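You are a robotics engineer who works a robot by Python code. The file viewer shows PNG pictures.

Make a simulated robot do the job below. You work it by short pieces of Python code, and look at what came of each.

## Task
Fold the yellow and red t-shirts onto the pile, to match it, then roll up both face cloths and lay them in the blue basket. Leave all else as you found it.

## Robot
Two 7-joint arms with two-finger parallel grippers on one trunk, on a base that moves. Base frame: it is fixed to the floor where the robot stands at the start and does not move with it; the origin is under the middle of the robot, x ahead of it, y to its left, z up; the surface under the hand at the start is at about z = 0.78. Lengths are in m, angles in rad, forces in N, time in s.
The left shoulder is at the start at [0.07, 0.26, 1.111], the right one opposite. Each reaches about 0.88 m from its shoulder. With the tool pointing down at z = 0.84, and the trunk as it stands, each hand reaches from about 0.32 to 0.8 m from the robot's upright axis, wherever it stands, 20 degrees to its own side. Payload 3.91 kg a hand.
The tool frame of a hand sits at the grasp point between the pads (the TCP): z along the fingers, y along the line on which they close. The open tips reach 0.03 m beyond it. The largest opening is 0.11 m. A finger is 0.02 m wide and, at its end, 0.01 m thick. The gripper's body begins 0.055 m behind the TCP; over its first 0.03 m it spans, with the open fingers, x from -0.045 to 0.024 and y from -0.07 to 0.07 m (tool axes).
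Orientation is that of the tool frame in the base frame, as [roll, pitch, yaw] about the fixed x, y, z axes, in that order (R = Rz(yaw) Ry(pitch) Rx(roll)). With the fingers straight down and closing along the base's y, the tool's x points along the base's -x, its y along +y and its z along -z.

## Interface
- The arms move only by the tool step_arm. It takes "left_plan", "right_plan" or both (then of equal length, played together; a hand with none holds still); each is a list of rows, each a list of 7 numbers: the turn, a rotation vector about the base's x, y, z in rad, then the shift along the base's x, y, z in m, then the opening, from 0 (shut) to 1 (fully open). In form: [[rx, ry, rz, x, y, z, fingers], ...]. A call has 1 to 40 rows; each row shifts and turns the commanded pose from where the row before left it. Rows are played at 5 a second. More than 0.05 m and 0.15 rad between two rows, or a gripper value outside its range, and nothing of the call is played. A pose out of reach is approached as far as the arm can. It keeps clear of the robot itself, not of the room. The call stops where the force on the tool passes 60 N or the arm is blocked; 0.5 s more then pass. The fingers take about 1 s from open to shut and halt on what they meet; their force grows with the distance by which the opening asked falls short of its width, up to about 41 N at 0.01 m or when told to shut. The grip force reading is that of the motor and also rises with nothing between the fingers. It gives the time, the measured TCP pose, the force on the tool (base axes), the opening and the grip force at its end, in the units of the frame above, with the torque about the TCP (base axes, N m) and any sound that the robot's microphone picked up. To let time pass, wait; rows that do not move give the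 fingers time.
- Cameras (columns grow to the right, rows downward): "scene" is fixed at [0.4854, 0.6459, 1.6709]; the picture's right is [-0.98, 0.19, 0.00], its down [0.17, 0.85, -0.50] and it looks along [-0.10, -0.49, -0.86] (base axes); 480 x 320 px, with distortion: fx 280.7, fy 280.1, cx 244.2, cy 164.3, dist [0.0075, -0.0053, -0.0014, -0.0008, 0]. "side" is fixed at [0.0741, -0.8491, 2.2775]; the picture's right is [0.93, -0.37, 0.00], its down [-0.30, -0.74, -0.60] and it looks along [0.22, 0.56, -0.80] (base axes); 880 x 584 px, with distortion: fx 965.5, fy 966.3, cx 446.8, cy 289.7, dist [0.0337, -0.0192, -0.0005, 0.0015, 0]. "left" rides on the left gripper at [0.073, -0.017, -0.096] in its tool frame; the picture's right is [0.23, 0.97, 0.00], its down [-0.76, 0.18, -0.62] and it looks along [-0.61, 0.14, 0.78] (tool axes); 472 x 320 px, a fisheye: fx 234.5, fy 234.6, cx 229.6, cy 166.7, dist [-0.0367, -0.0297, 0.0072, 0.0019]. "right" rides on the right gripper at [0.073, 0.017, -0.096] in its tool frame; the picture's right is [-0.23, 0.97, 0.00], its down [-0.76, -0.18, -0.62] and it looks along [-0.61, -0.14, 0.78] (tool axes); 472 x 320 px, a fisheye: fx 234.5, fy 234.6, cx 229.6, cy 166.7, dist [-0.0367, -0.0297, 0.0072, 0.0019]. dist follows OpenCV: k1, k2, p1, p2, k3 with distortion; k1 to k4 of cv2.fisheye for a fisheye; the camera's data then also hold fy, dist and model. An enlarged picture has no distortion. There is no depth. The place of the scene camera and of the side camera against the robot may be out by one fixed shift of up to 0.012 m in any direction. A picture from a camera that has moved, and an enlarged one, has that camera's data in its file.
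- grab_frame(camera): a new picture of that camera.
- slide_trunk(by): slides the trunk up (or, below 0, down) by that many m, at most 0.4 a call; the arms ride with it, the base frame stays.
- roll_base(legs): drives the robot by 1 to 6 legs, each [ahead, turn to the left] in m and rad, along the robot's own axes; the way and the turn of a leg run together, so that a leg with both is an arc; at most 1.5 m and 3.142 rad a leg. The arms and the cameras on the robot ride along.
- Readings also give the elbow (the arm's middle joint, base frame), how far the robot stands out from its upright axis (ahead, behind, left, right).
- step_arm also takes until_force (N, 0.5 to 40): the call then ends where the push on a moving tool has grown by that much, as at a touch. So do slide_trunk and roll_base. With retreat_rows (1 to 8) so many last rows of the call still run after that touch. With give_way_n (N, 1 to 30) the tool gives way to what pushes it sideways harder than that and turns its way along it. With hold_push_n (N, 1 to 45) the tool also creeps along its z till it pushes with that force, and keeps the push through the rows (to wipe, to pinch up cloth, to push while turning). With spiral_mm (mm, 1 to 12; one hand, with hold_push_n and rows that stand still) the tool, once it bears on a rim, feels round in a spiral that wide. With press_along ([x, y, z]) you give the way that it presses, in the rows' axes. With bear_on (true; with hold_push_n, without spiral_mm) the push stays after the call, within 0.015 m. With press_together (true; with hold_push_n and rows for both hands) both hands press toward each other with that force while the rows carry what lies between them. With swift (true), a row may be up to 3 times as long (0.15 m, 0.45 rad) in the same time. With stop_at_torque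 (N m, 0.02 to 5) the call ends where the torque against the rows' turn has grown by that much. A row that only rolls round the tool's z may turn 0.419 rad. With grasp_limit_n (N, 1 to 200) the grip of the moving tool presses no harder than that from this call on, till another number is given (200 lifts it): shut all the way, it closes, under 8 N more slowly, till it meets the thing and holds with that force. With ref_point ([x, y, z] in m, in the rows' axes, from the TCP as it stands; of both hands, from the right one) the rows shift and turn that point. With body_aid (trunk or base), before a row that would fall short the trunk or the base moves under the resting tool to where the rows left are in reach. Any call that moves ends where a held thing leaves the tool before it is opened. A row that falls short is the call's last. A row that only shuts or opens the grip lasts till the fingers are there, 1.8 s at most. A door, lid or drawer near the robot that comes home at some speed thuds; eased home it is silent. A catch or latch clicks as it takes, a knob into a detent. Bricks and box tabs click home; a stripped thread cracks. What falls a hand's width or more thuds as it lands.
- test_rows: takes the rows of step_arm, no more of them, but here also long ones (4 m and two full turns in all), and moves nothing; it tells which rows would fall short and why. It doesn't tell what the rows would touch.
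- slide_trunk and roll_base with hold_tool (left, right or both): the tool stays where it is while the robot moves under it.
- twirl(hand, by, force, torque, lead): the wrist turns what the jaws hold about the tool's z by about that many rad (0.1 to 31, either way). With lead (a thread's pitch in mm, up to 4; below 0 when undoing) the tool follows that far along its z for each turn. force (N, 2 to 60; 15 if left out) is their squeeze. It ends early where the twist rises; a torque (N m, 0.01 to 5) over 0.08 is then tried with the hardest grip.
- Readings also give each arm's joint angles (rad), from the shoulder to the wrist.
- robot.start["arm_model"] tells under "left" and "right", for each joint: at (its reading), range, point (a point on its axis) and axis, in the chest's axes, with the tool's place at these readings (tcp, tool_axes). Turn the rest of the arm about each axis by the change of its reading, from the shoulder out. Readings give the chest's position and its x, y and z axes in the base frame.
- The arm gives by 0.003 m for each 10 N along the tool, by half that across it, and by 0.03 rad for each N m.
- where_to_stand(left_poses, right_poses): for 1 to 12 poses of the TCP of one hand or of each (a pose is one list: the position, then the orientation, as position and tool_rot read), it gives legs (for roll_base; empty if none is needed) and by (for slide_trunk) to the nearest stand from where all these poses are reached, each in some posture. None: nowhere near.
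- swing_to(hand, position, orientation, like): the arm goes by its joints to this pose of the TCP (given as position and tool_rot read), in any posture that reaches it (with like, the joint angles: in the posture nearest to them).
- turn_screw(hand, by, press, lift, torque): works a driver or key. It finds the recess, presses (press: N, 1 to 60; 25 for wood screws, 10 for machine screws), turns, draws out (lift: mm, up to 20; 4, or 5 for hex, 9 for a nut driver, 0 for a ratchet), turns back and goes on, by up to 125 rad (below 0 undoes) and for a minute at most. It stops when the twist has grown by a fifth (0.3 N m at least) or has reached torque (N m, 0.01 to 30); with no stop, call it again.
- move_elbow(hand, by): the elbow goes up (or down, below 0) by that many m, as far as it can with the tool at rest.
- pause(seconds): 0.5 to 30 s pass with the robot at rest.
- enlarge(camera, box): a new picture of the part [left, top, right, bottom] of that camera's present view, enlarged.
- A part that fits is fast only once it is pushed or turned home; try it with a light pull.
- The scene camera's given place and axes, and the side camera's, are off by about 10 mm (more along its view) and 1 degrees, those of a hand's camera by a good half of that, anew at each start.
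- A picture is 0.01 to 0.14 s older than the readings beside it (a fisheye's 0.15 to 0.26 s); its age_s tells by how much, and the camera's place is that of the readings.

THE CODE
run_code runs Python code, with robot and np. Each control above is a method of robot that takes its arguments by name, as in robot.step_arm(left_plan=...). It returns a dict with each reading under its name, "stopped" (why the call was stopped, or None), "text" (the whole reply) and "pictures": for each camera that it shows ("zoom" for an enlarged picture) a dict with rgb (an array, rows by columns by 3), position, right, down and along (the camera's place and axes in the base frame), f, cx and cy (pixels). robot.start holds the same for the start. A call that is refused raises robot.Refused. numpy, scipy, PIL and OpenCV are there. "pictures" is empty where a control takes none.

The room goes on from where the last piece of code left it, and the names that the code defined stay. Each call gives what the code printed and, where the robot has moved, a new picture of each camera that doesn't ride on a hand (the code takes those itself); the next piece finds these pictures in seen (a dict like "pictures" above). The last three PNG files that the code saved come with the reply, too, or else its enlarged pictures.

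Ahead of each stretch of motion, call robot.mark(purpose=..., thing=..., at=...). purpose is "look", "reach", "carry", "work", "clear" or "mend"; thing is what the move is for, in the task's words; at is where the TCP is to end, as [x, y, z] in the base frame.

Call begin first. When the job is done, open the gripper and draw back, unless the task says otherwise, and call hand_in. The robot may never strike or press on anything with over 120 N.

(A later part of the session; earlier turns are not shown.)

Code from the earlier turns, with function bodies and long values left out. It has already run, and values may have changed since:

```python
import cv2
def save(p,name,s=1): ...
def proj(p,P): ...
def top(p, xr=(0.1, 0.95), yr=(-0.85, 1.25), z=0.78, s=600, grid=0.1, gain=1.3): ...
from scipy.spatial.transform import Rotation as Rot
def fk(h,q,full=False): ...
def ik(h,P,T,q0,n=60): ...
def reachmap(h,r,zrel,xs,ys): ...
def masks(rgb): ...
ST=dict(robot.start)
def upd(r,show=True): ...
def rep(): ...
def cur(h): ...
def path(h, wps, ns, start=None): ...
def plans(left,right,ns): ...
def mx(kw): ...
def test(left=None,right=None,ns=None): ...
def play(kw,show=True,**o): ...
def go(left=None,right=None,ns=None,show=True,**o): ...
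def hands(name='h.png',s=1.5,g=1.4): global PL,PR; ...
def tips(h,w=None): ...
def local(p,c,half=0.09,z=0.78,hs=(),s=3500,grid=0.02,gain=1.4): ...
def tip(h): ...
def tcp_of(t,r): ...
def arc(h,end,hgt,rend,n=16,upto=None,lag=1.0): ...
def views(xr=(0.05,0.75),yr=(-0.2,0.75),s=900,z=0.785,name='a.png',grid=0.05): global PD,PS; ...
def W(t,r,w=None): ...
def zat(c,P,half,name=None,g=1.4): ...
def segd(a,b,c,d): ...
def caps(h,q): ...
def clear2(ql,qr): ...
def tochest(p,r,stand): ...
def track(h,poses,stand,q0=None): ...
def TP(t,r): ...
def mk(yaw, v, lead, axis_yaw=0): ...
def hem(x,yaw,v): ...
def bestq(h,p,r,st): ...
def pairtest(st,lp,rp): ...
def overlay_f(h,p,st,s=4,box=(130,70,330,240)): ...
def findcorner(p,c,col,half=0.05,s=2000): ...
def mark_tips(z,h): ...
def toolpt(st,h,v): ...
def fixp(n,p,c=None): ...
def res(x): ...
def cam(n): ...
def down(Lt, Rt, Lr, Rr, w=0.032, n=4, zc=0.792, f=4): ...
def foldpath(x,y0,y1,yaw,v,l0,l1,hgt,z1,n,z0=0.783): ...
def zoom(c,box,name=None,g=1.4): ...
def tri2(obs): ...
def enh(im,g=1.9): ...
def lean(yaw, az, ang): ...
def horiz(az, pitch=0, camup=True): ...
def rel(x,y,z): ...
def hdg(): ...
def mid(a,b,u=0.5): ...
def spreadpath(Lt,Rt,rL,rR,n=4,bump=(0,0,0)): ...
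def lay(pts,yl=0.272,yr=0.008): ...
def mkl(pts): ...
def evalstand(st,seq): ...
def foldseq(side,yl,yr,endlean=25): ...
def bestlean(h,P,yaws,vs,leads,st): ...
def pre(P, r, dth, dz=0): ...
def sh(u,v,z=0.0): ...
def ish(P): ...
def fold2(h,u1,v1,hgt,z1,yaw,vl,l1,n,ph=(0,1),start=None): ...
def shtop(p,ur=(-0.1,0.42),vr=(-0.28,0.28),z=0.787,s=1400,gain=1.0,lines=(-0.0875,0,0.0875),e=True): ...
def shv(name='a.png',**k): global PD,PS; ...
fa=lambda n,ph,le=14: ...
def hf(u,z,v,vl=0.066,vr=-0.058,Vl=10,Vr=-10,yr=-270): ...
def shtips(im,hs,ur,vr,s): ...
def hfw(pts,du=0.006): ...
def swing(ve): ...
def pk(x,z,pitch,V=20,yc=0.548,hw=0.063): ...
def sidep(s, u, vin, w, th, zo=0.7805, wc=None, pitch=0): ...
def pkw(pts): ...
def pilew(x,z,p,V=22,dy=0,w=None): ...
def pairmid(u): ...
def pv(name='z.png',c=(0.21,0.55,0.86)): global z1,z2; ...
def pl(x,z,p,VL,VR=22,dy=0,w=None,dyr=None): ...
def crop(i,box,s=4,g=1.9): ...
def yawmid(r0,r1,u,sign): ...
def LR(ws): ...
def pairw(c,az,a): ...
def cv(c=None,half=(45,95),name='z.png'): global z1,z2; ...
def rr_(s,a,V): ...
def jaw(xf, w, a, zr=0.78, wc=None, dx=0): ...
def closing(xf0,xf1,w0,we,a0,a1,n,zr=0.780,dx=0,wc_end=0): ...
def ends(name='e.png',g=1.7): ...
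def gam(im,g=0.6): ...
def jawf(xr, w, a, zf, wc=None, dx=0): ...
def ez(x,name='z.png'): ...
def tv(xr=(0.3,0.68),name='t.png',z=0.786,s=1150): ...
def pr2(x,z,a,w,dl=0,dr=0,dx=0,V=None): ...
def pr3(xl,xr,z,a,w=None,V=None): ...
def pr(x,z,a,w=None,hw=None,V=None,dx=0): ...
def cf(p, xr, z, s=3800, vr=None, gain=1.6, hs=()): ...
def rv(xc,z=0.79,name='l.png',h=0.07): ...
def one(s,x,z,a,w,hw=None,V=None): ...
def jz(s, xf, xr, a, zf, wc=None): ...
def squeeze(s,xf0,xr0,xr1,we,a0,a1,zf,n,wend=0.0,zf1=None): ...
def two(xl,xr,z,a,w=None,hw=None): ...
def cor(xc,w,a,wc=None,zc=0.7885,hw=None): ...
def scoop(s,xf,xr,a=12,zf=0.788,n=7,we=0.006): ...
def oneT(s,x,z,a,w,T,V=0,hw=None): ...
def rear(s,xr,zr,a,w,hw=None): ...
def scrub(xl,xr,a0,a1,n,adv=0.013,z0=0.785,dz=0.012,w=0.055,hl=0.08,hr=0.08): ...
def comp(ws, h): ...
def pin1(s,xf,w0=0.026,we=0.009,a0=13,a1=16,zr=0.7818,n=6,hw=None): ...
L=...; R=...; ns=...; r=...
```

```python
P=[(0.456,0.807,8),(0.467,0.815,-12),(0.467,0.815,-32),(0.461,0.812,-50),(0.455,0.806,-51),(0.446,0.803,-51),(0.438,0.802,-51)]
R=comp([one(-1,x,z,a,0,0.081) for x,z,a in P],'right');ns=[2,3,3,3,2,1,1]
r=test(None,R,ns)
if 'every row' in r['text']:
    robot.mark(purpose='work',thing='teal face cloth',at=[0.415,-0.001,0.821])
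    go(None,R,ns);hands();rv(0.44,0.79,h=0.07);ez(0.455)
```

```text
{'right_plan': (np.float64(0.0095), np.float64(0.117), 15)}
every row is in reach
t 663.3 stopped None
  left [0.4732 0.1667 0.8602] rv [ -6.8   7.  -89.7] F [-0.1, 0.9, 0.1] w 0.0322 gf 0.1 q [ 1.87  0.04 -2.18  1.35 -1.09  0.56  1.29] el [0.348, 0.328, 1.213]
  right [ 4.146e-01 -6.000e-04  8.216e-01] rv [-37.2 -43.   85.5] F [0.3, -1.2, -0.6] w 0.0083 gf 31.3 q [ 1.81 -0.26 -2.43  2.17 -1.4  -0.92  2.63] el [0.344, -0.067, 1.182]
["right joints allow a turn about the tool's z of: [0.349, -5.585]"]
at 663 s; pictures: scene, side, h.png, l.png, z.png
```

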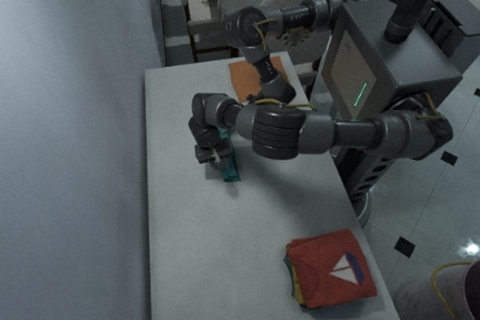

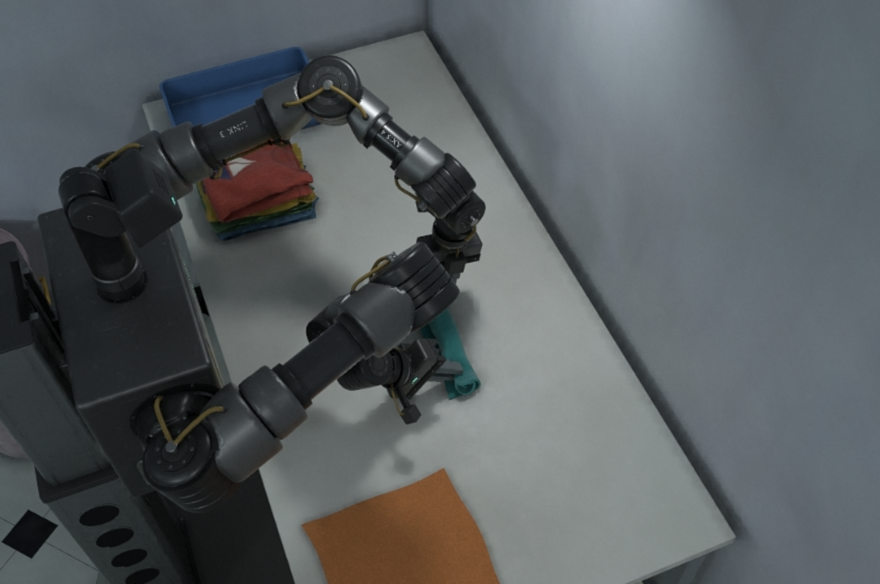

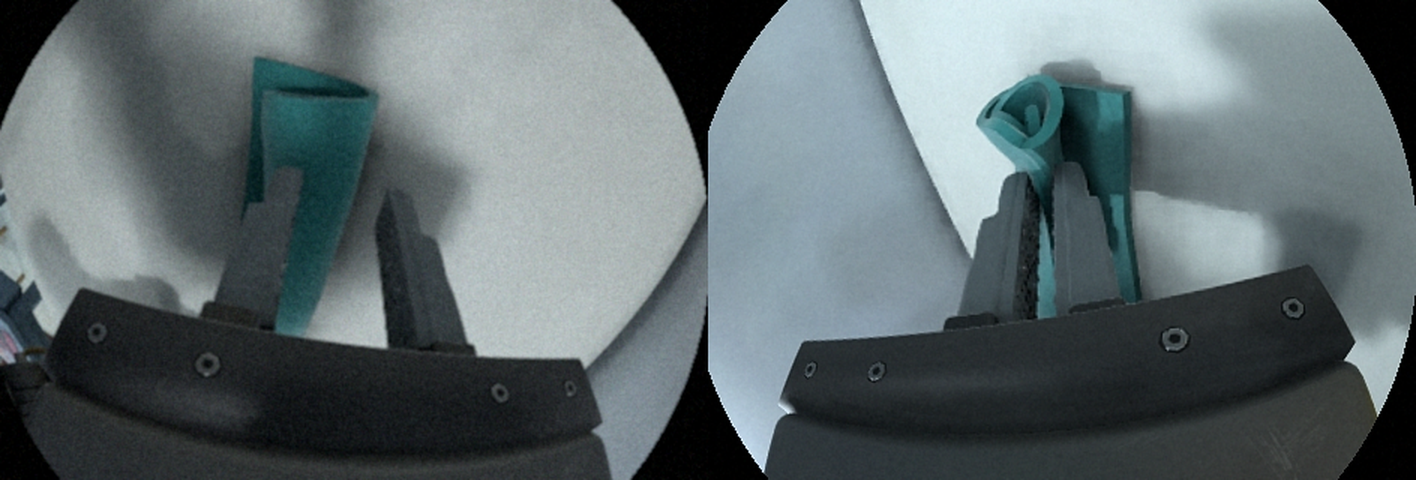

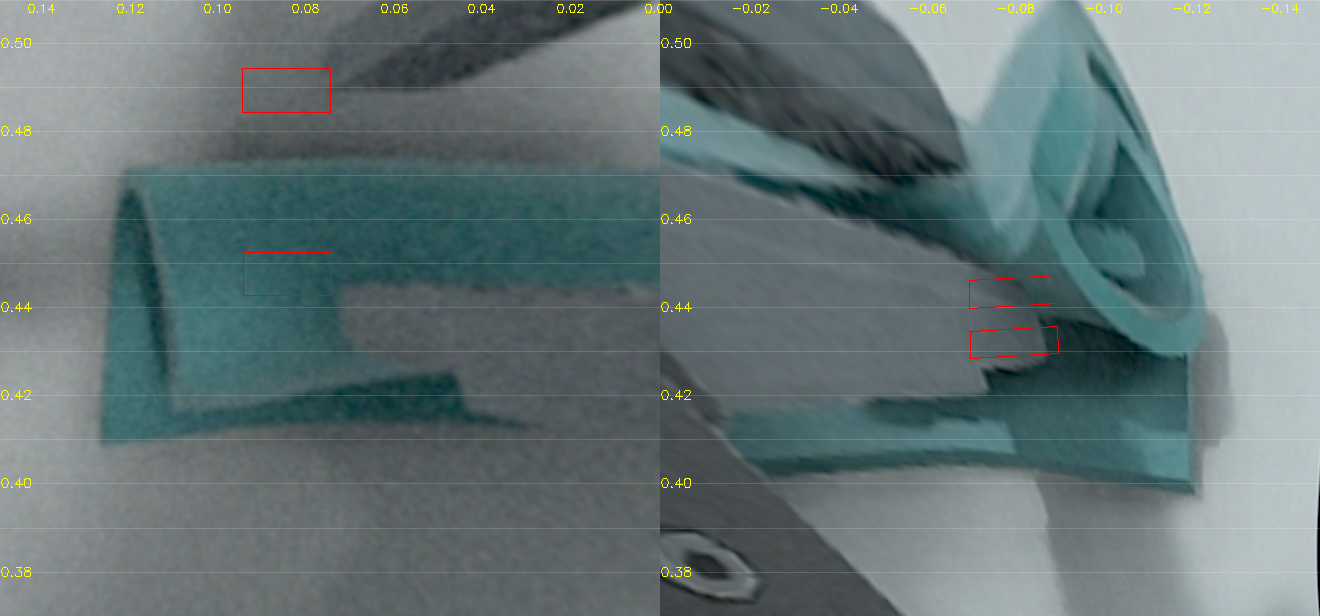

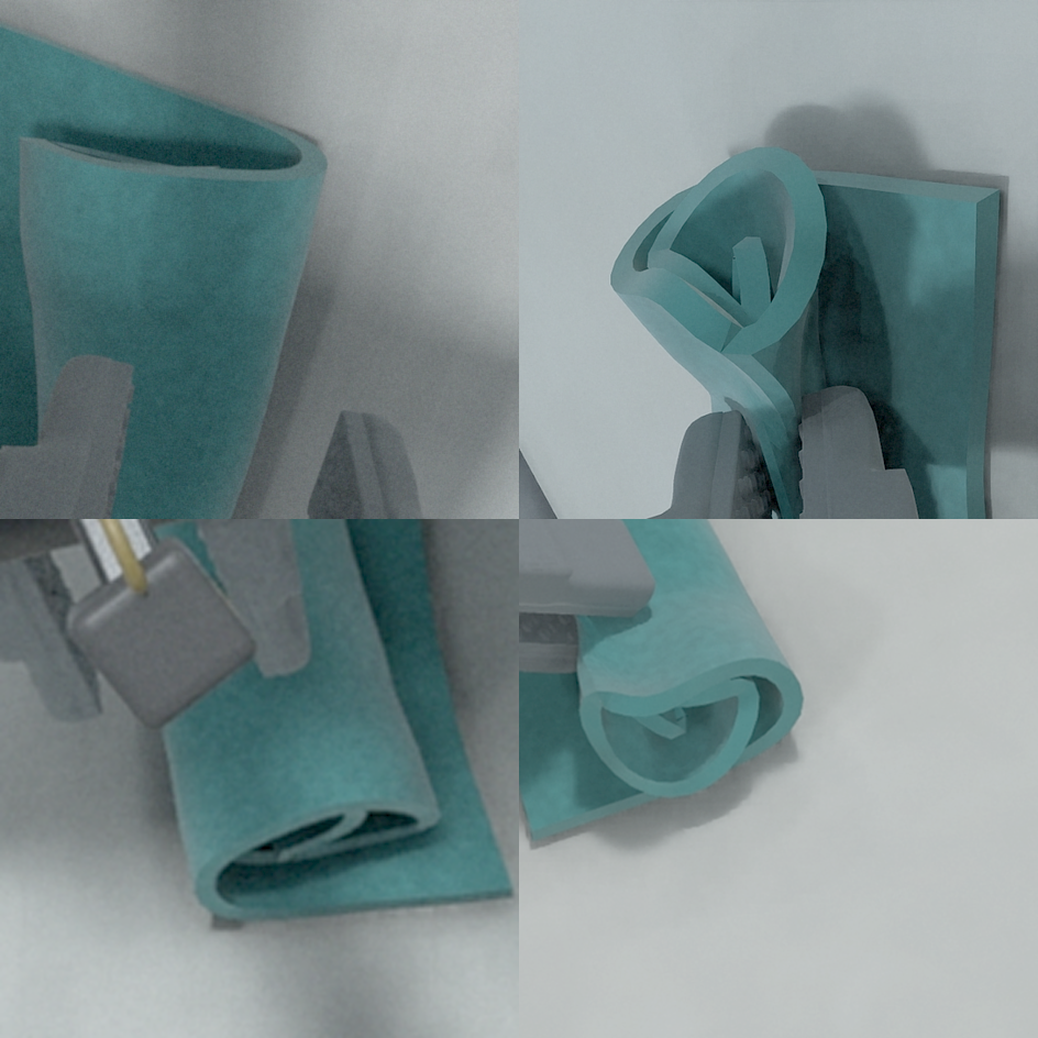

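```python
L,ns=pin1(1,0.446,w0=0.033,we=0.010,a0=12,a1=17,zr=0.7815,n=7,hw=0.079)
r=test(L,None,ns)
if 'every row' in r['text']:
    robot.mark(purpose='work',thing='teal face cloth',at=[0.462,0.161,0.817])
    r=go(L,None,ns)
    if ST['left_grip_width']>0.005 and not r['stopped']:
        R=[one(-1,0.443,0.8095,-50,0.024,0.081),one(-1,0.424,0.811,-43,0.026,0.081),one(-1,0.422,0.832,-32,0.028,0.081),one(-1,0.441,0.842,-10,0.03,0.081),one(-1,0.458,0.832,9,0.032,0.081)]
        L=comp([one(1,0.451,0.796,14,0,0.079)]*5,'left');ns=[3,2,2,3,3]
        r=test(L,R,ns)
        if 'every row' in r['text']:
            robot.mark(purpose='reach',thing='teal face cloth',at=[0.463,0.001,0.862])
            go(L,R,ns)
    hands();rv(0.44,0.79,h=0.07);ez(0.45)
```

```text
{'left_plan': (np.float64(0.016), np.float64(0.029), 11)}
every row is in reach
t 665.8 stopped None
  left [0.4623 0.1598 0.8216] rv [-13.7  13.2 -89.2] F [3.1, 0.9, 14.7] w 0.0083 gf 34.6 q [ 1.77 -0.03 -2.24  1.19 -1.11  0.71  1.19] el [0.355, 0.303, 1.175]
  right [ 0.4142 -0.0012  0.8216] rv [-37.3 -42.9  85.4] F [0.7, -1.5, -0.3] w 0.0083 gf 31.6 q [ 1.81 -0.26 -2.43  2.17 -1.4  -0.92  2.63] el [0.344, -0.068, 1.181]
["left joints allow a turn about the tool's z of: [4.363, -1.92]"]
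{'left_plan': (np.float64(0.0047), np.float64(0.018), 13), 'right_plan': (np.float64(0.0133), np.float64(0.128), 13)}
every row is in reach
t 669.0 stopped None
  left [0.4571 0.1614 0.8254] rv [-10.8  11.2 -89.5] F [0.4, 0.6, 2.5] w 0.0079 gf 33.1 q [ 1.8   0.01 -2.22  1.3  -1.07  0.62  1.28] el [0.354, 0.316, 1.187]
  right [0.463  0.0009 0.8616] rv [ 7.5  7.4 89.6] F [0.0, -0.2, 0.1] w 0.0313 gf 0.1 q [ 1.87  0.05 -2.15  1.4  -1.09  0.55  1.37] el [0.358, -0.175, 1.214]
["left joints allow a turn about the tool's z of: [4.538, -1.92]", "right joints allow a turn about the tool's z of: [1.745, -4.538]"]
at 669 s; pictures: scene, side, h.png, l.png, z.png
```

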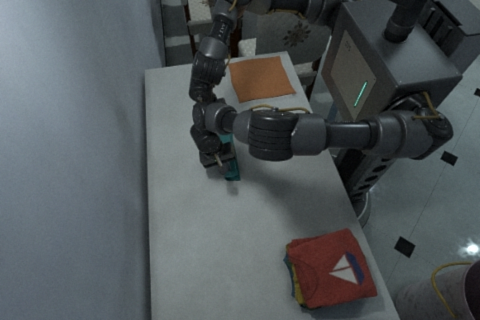

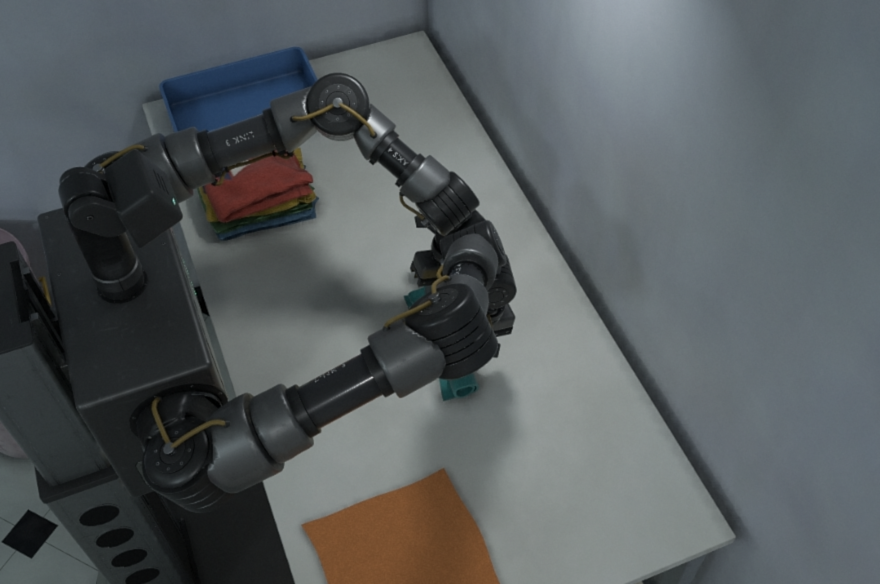

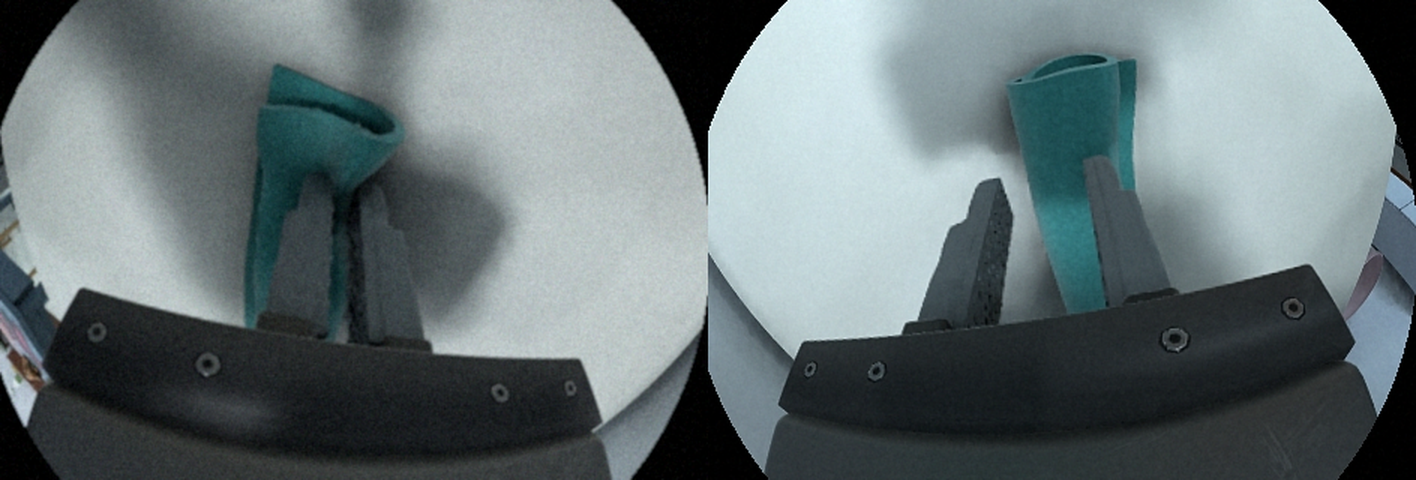

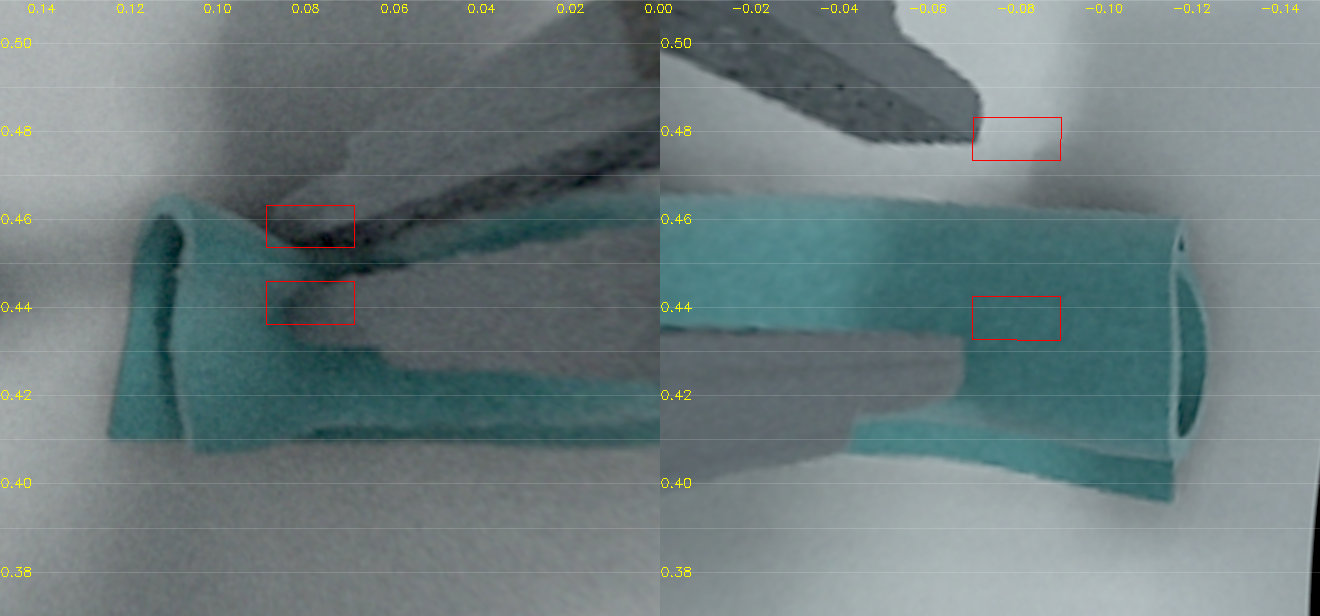

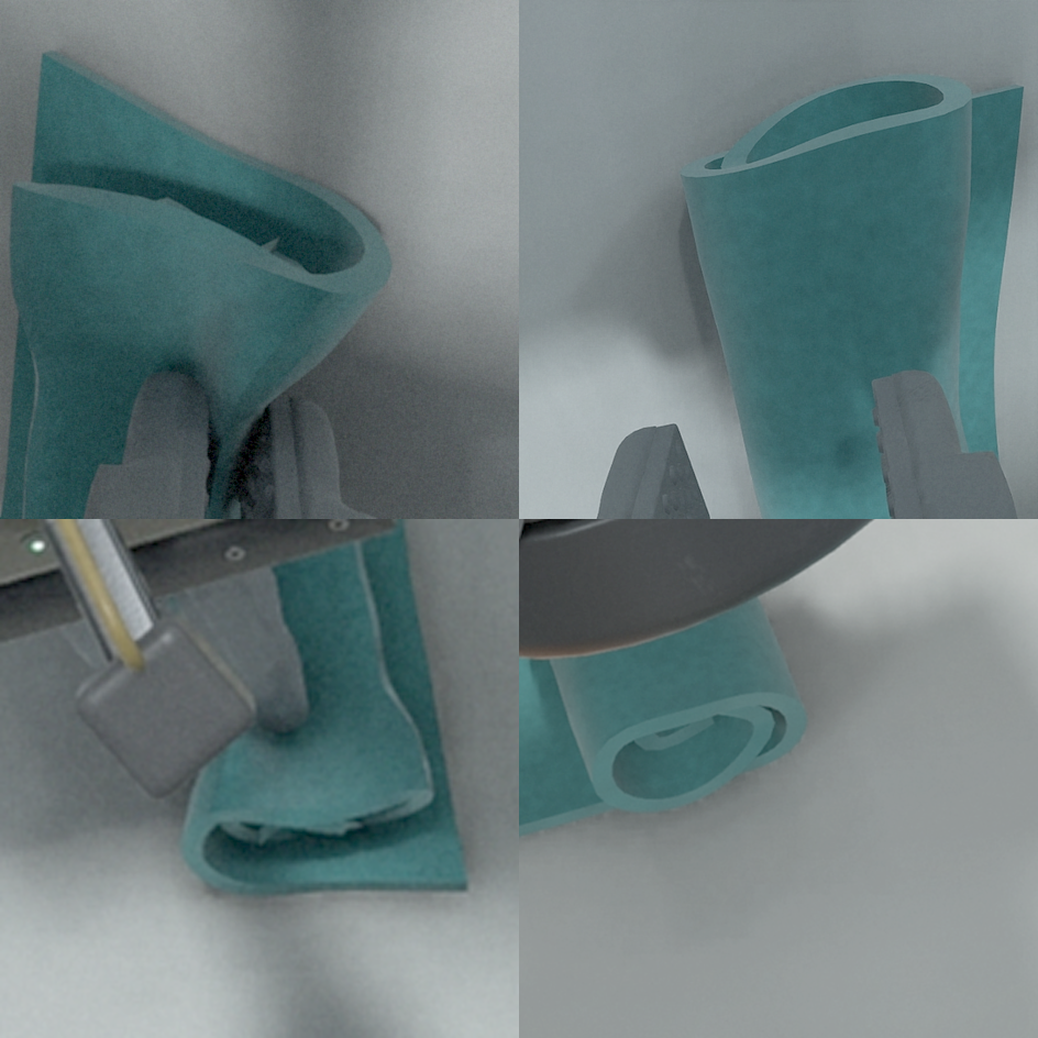

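```python
print(ST['robot x, y, heading'],{k:v for k,v in ST.items() if 'stand' in k or 'chest' in k or 'trunk' in k})
R,ns=pin1(-1,0.436,w0=0.033,we=0.010,a0=12,a1=17,zr=0.7815,n=7,hw=0.081)
r=test(None,R,ns)
if 'every row' in r['text']:
    robot.mark(purpose='reach',thing='teal face cloth',at=[0.452,0.001,0.817])
    r=go(None,R,ns);hands();ez(0.445)
```

```text
[-0.0842, 0.0666, 0.017] {'trunk travel left (down, up)': [-0.629, 0.311], 'stands out': [0.64, 0.28, 0.33, 0.33], 'chest position': [-0.085, 0.0685, 1.1191], 'chest axes': [[0.9998, 0.0194, 0.0004], [-0.0194, 0.9998, 0.0004], [-0.0004, -0.0004, 1.0]]}
{'right_plan': (np.float64(0.0164), np.float64(0.029), 11)}
every row is in reach
t 671.6 stopped None
  left [0.4565 0.1613 0.8252] rv [-10.9  11.1 -89.5] F [0.9, -0.3, 3.0] w 0.0079 gf 32.3 q [ 1.8   0.01 -2.22  1.31 -1.07  0.62  1.28] el [0.354, 0.316, 1.187]
  right [0.4533 0.0019 0.8211] rv [13.2 13.  89.1] F [4.1, 1.0, 15.5] w 0.0081 gf 32.7 q [ 1.78  0.   -2.22  1.28 -1.07  0.66  1.3 ] el [0.364, -0.158, 1.18]
["right joints allow a turn about the tool's z of: [1.92, -4.538]"]
at 672 s; pictures: scene, side, h.png, z.png
```

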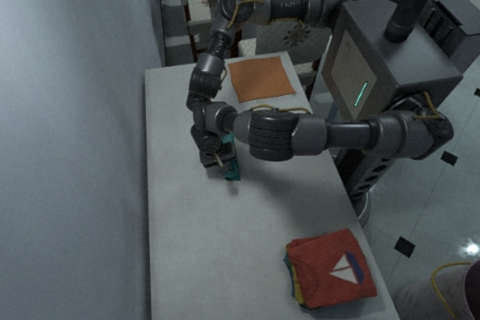

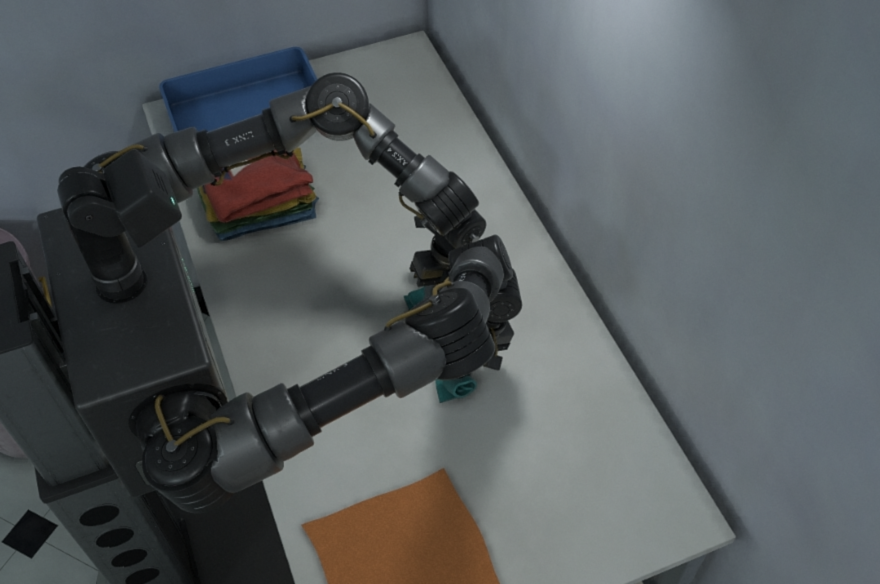

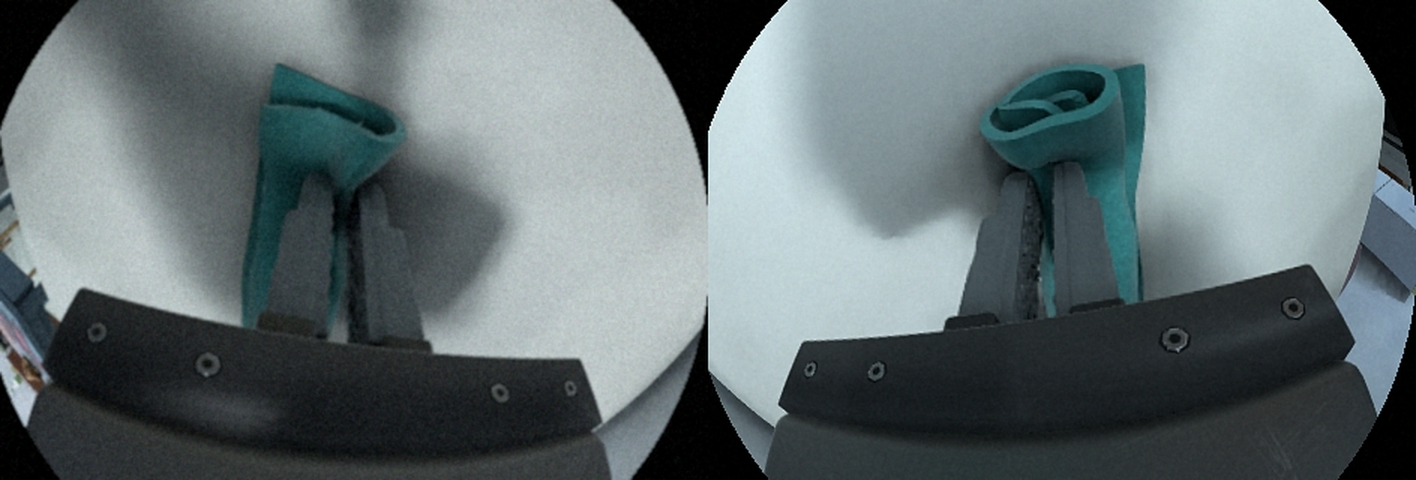

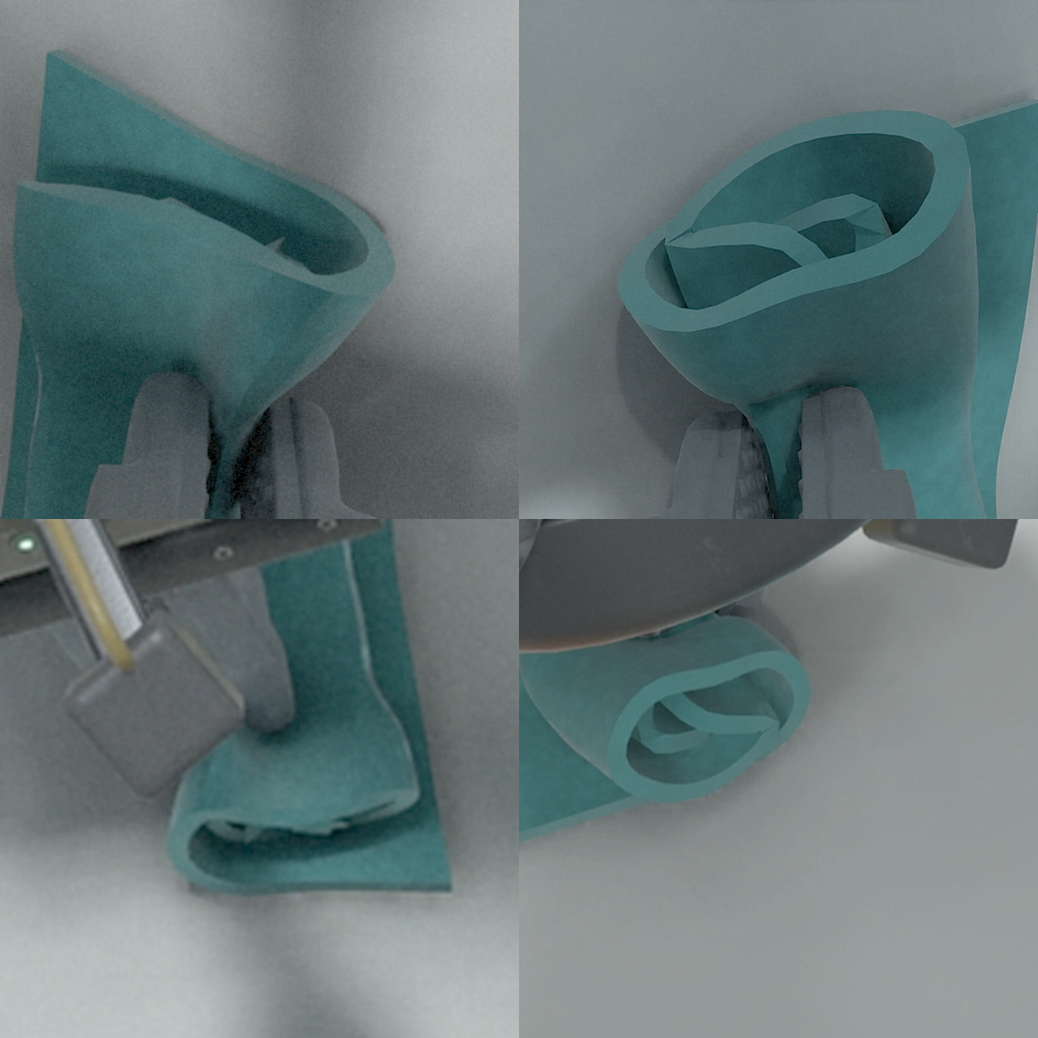

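```python
def bk(y,z,a,w=None,xc=0.268,hw=0.08,az=90):
    Rz=Rot.from_euler('z',az,degrees=True);o=np.array([xc,y,0])
    return tuple(W(o+Rz.apply([0,s*hw,z]),Rz*rr_(s,a,0),w) for s in(1,-1))
seq=[tuple(w[:2] for w in bk(y,z,a)) for y,z,a in[(0.81,0.96,0),(0.82,0.82,5),(0.85,0.79,12),(0.79,0.79,12)]]
for st in[(-0.06,0.30,60,1.12),(-0.06,0.37,55,1.12),(-0.06,0.37,65,1.12),(-0.06,0.42,60,1.12),(-0.06,0.42,70,1.12)]:
    print(st,evalstand(st,seq).tolist())
```

```text
(-0.06, 0.3, 60, 1.12) [[0.0, 0.0, 0.014], [0.0, 0.0, 0.003], [0.0, 0.062, -0.018], [0.0, 0.002, -0.001]]
(-0.06, 0.37, 55, 1.12) [[0.0, 0.0, 0.036], [0.0, 0.0, 0.029], [0.0, 0.013, -0.005], [0.0, 0.0, 0.025]]
(-0.06, 0.37, 65, 1.12) [[0.0, 0.0, 0.041], [0.0, 0.0, 0.04], [0.0, 0.0, 0.025], [0.0, 0.0, 0.037]]
(-0.06, 0.42, 60, 1.12) [[0.0, 0.0, 0.047], [0.0, 0.0, 0.051], [0.0, 0.0, 0.029], [0.0, 0.0, 0.047]]
(-0.06, 0.42, 70, 1.12) [[0.0, 0.0, 0.049], [0.0, 0.0, 0.054], [0.0, 0.0, 0.044], [0.0, 0.0, 0.052]]
at 672 s; pictures: none, as the robot has not moved
```

```python
PS=cam('scene');PD=cam('side')
def wire(p,x0,x1,y0,y1,z0,z1,s):
    im=np.ascontiguousarray(gam(cv2.resize(p['rgb'],None,fx=s,fy=s,interpolation=cv2.INTER_CUBIC)))
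    c=np.array(ST['chest position']);A=np.array(ST['chest axes'])
    C=np.array([[x,y,z] for x in(x0,x1) for y in(y0,y1) for z in(z0,z1)])@A+c;uv=(proj(p,C)*s).astype(int)
    for i in range(8):
        for b in(1,2,4):
            if i<i^b: cv2.line(im,tuple(map(int,uv[i])),tuple(map(int,uv[i^b])),(255,255,0),1)
    return im
a=wire(PS,-0.11,0.10,-0.22,0.22,-0.2,0.0,3)[:800,780:];b=wire(PD,-0.11,0.10,-0.22,0.22,-0.2,0.0,2)[330:1130,:660]
save(np.hstack([a,b]),'a.png')
for st in[(-0.06,0.40,77,1.12),(-0.06,0.42,86,1.12),(-0.06,0.36,72,1.12),(-0.06,0.40,68,1.17)]:
    print(st,evalstand(st,seq).tolist())
```

```text
(-0.06, 0.4, 77, 1.12) [[0.009, 0.0, 0.058], [0.009, 0.0, 0.063], [0.02, 0.0, 0.064], [0.01, 0.0, 0.06]]
(-0.06, 0.42, 86, 1.12) [[0.057, 0.0, 0.119], [0.058, 0.0, 0.124], [0.065, 0.0, 0.129], [0.059, 0.0, 0.124]]
(-0.06, 0.36, 72, 1.12) [[0.0, 0.0, 0.041], [0.0, 0.0, 0.048], [0.002, 0.0, 0.043], [0.0, 0.0, 0.044]]
(-0.06, 0.4, 68, 1.17) [[0.0, 0.0, 0.051], [0.0, 0.0, 0.056], [0.0, 0.0, 0.044], [0.0, 0.0, 0.053]]
at 672 s; pictures: a.png
```

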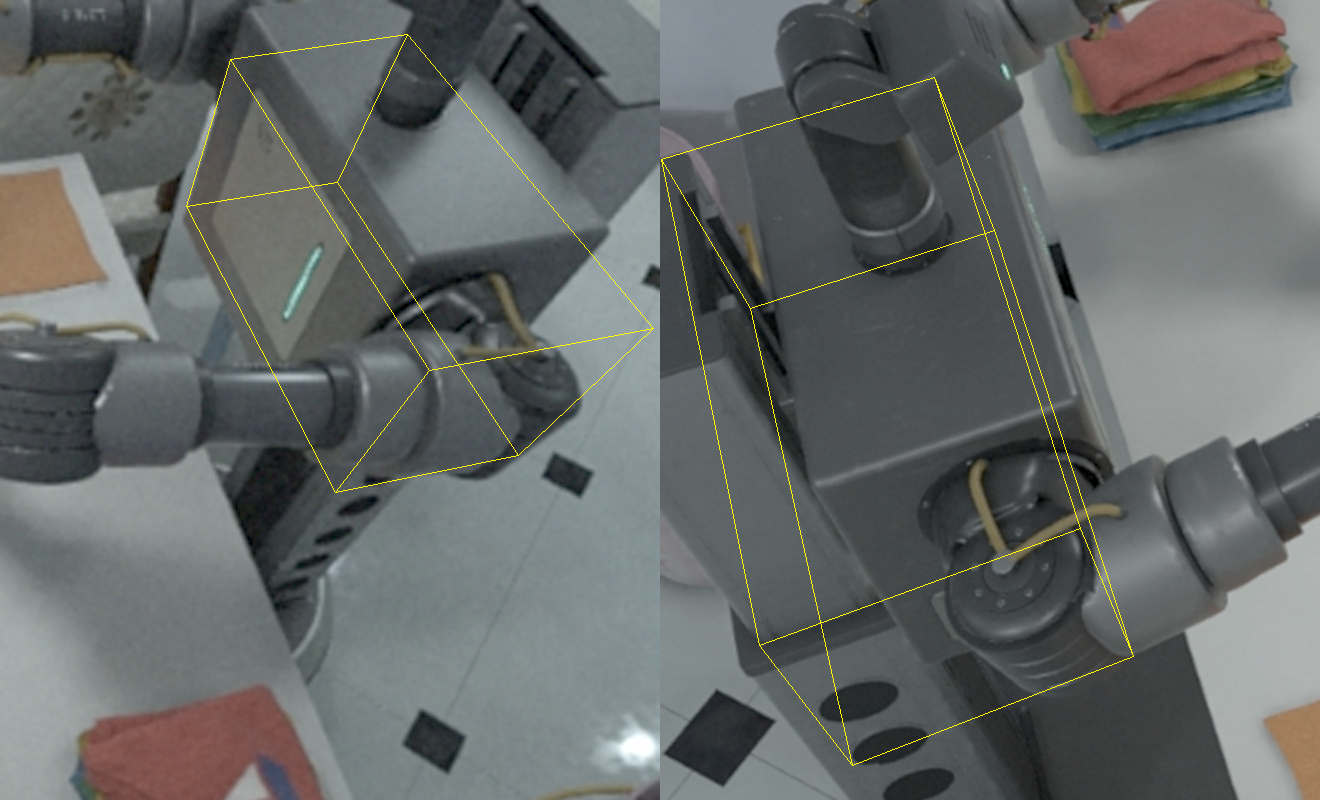

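```python
c=np.array(ST['chest position'])
a,e=tri2([(PS,(462,76)),(PD,(38,215))]);print('top back left',a-c,e)
b,e=tri2([(PS,(342.3,2.7)),(PD,(208,362.5))]);print('top front right',b-c,e)
for z in np.arange(0.84,0.99,0.02):
    print(round(z,2),np.round(proj(PS,np.array([b[0],b[1],z])),1),np.round(proj(PD,np.array([a[0],b[1],z])),1))
```

```text
top back left [-0.0366  0.1716  0.0839] 0.0003
top front right [ 0.13   -0.1723  0.0842] 0.0002
0.84 [315.3  93.1] [150.2 522.4]
0.86 [316.4  89.5] [146.9 517.2]
0.88 [317.5  85.7] [143.6 511.8]
0.9 [318.6  81.8] [140.2 506.3]
0.92 [319.8  77.8] [136.8 500.7]
0.94 [321.1  73.7] [133.2 495. ]
0.96 [322.4  69.4] [129.6 489.1]
0.98 [323.7  65. ] [125.9 483.1]
at 672 s; pictures: none, as the robot has not moved
```

```python
def prestand(w,S):
    # pose to take now so that it is w once the base stands at S=(x,y,deg)
    bx,by,h=ST['robot x, y, heading'];Rz=Rot.from_euler('z',np.degrees(h)-S[2],degrees=True)
    return (np.array([bx,by,0])+Rz.apply(w[0]-[S[0],S[1],0]),Rz*w[1],w[2])
def between(a,b,u,dz=0):
    return (a[0]*(1-u)+b[0]*u+[0,0,dz],mid(a[1],b[1],u),b[2])
SB=(-0.065,0.385,68)
l,r_=[prestand(w,SB) for w in bk(0.81,0.98,6,0)]
l0,r0=one(1,0.447,0.85,10,0,0.08),one(-1,0.443,0.85,10,0,0.08)
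L=comp([one(1,0.45,0.812,13,0,0.079),l0,between(l0,l,0.4,0.03),l],'left');R=comp([one(-1,0.444,0.812,14,0,0.081),r0,between(r0,r_,0.4,0.03),r_],'right');ns=[2,2,4,5]
print(l[0],r_[0])
r=test(L,R,ns)
if 'every row' in r['text']:
    robot.mark(purpose='carry',thing='teal face cloth',at=[0.188,0.84,0.82])
    go(L,R,ns);hands();cv([0.44,-0.07,0.95],(45,100))
```

```text
[4.08726320e-01 7.74830848e-04 1.00983566e+00] [ 0.47117653 -0.14653427  1.00983566]
{'left_plan': (np.float64(0.0303), np.float64(0.049), 13), 'right_plan': (np.float64(0.0289), np.float64(0.049), 13)}
every row is in reach
t 675.5 stopped None
  left [4.0930e-01 1.0000e-03 1.0093e+00] rv [ -5.3   3.7 -67.1] F [0.2, 0.4, 0.0] w 0.0076 gf 31.4 q [ 2.12 -0.23 -1.93  1.28 -1.21  0.75  1.92] el [0.297, 0.223, 1.299]
  right [ 0.4688 -0.1484  1.0098] rv [  3.6   6.5 112.9] F [0.2, 0.4, -0.4] w 0.0065 gf 26.1 q [ 2.25  0.3  -2.3   1.59 -1.17  0.71  0.76] el [0.291, -0.275, 1.333]
["left joints allow a turn about the tool's z of: [2.269, -1.047]", "right joints allow a turn about the tool's z of: [2.269, -3.84]"]
at 676 s; pictures: scene, side, h.png, z.png
```

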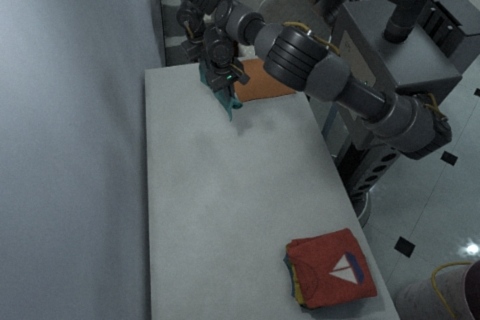

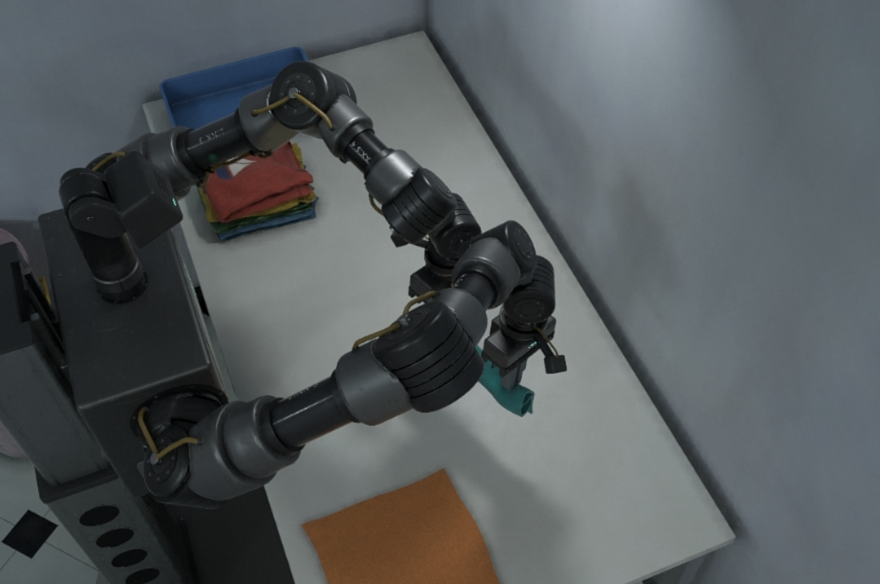

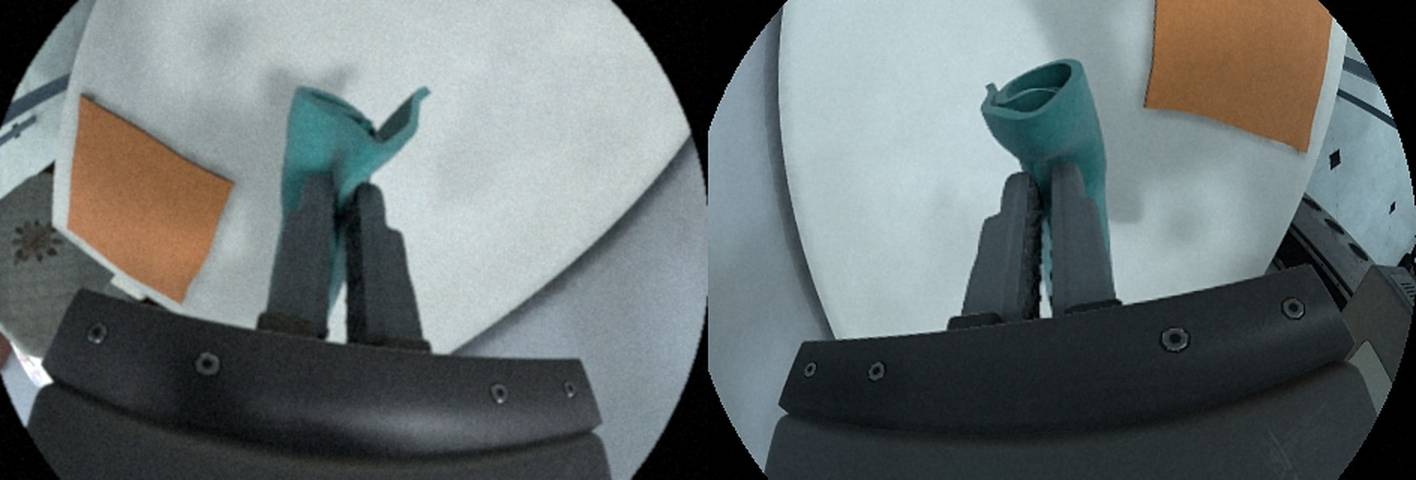

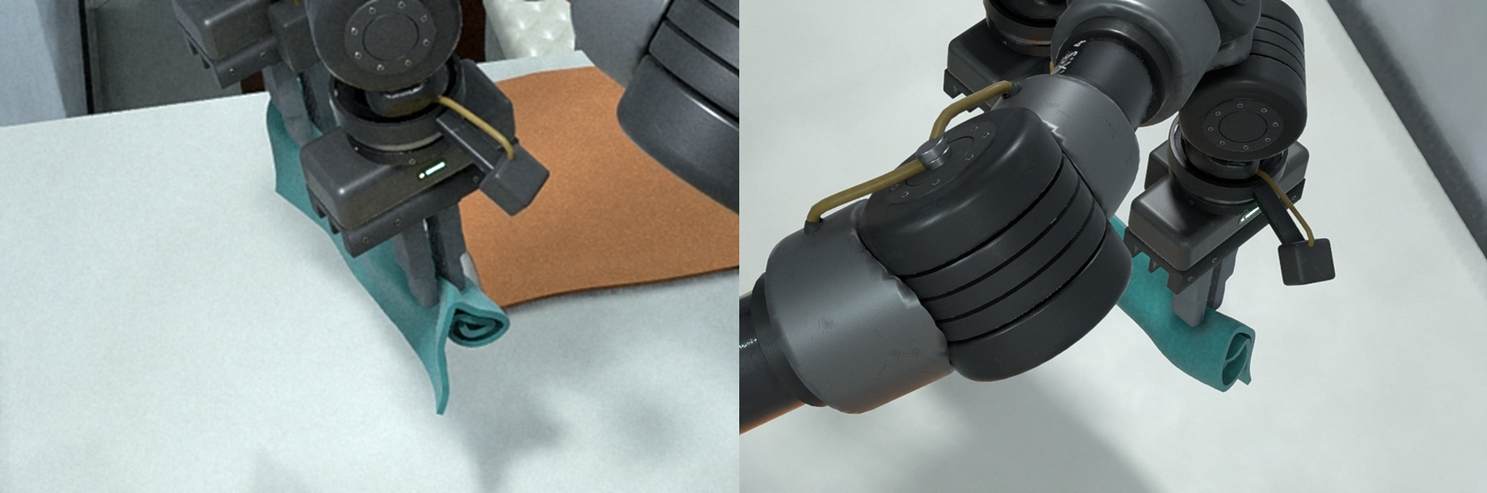

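```python
robot.mark(purpose='carry',thing='teal face cloth',at=[0.188,0.84,0.82])
upd(robot.roll_base(legs=[[0,float(np.radians(89.3))],[0.19,0],[0.13,float(np.radians(-22.5))]]));print(ST['robot x, y, heading'])
hands();views((0.0,0.55),(0.4,1.0),1100,0.85)
```

```text
t 682.9 stopped None
  left [0.1799 0.8291 1.0097] rv [-6.1  0.2  1.4] F [-0.5, 0.3, 0.0] w 0.0074 gf 30.6 q [ 2.12 -0.23 -1.93  1.28 -1.22  0.75  1.92] el [-0.068, 0.806, 1.298]
  right [0.3413 0.8308 1.0096] rv [   0.3   -9.3 -178. ] F [-0.2, 0.6, 0.0] w 0.0061 gf 24.7 q [ 2.25  0.31 -2.3   1.58 -1.17  0.7   0.75] el [0.396, 0.618, 1.332]
[-0.0647, 0.3927, 1.216]
at 683 s; pictures: scene, side, h.png, a.png
```

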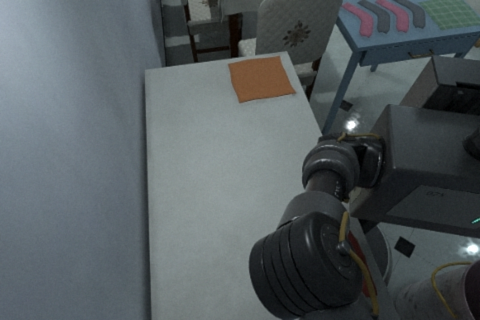

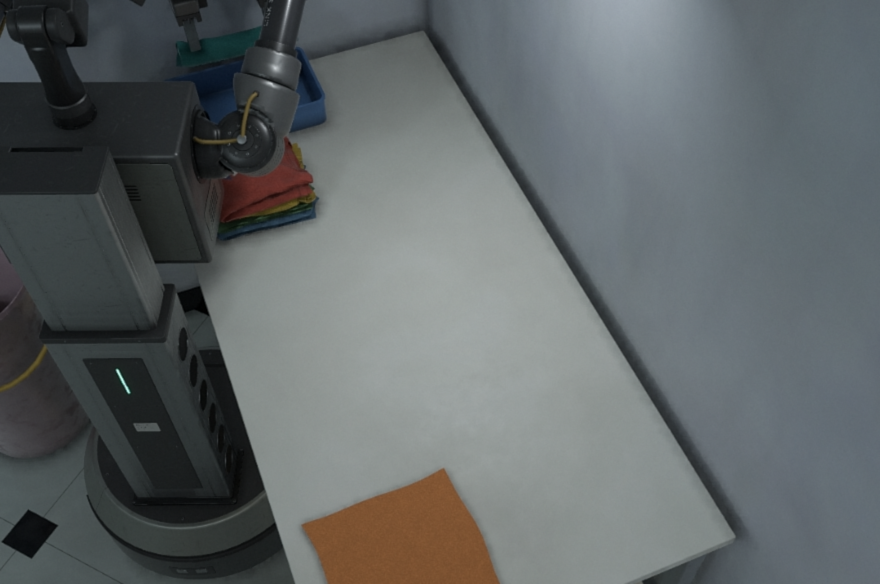

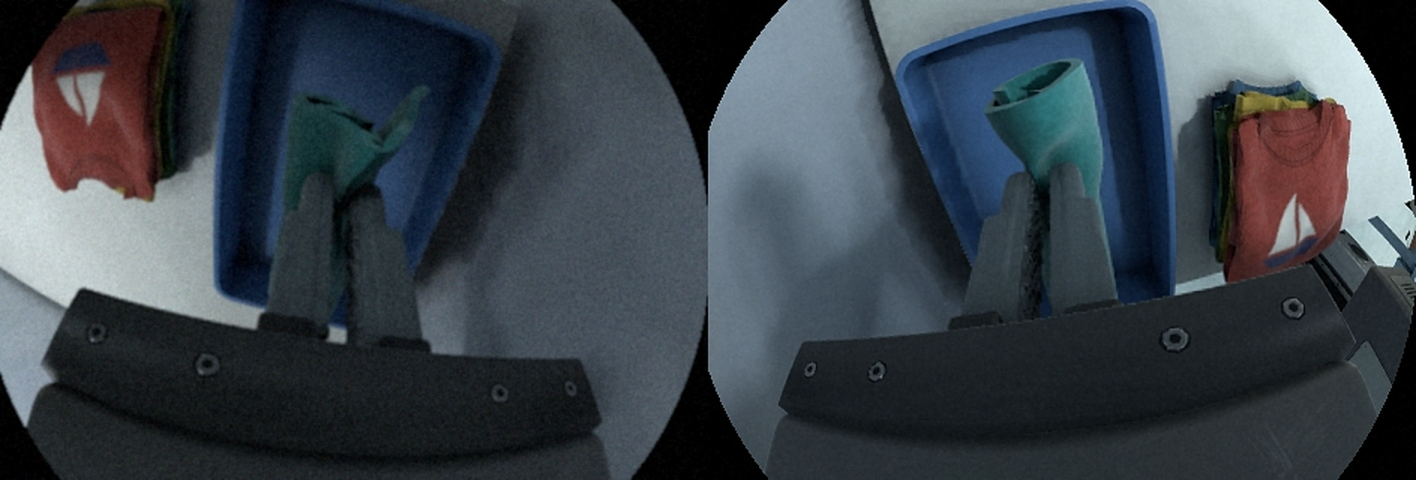

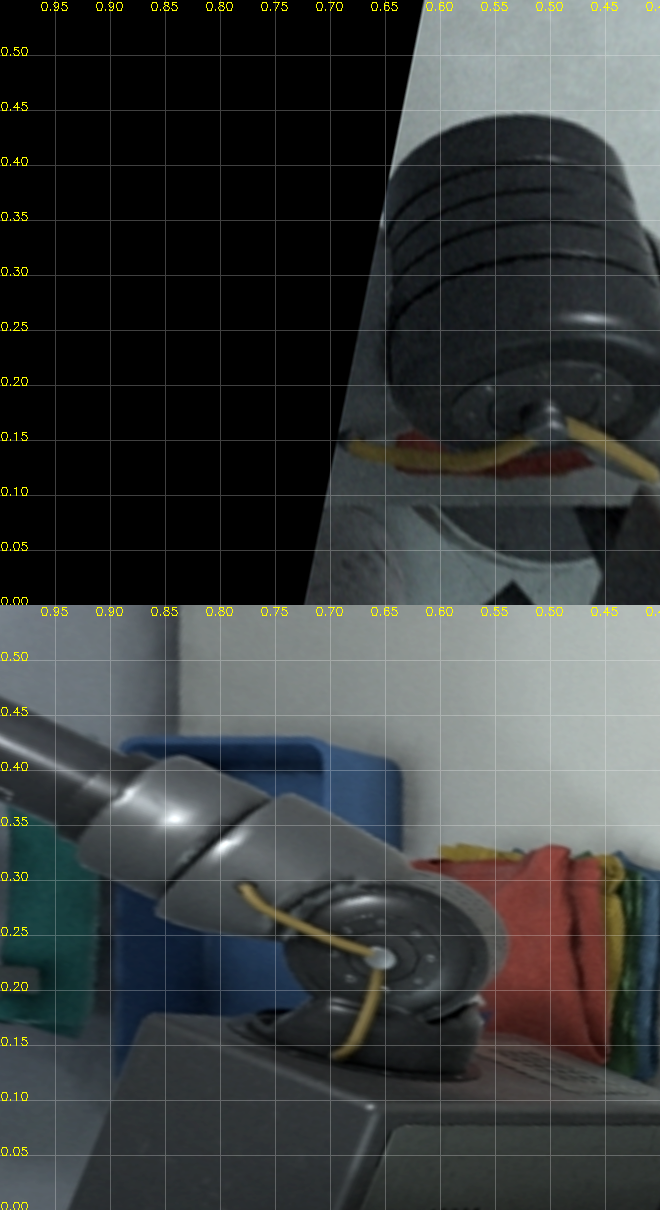

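```python
k=dict(xr=(0.06,0.48),yr=(0.66,0.96),s=1250,grid=0.05,gain=1.5)
save(np.hstack([top(PL,z=0.85,**k),top(PR,z=0.85,**k),top(PL,z=0.787,**k),top(PR,z=0.787,**k)]),'t.png')
print(tri2([(PL,(217/1.5,285/1.5)),(PR,((1148-708)/1.5,6/1.5))]))
```

```text
(array([0.4074, 0.723 , 0.8388]), np.float64(0.0002))
at 683 s; pictures: t.png
```

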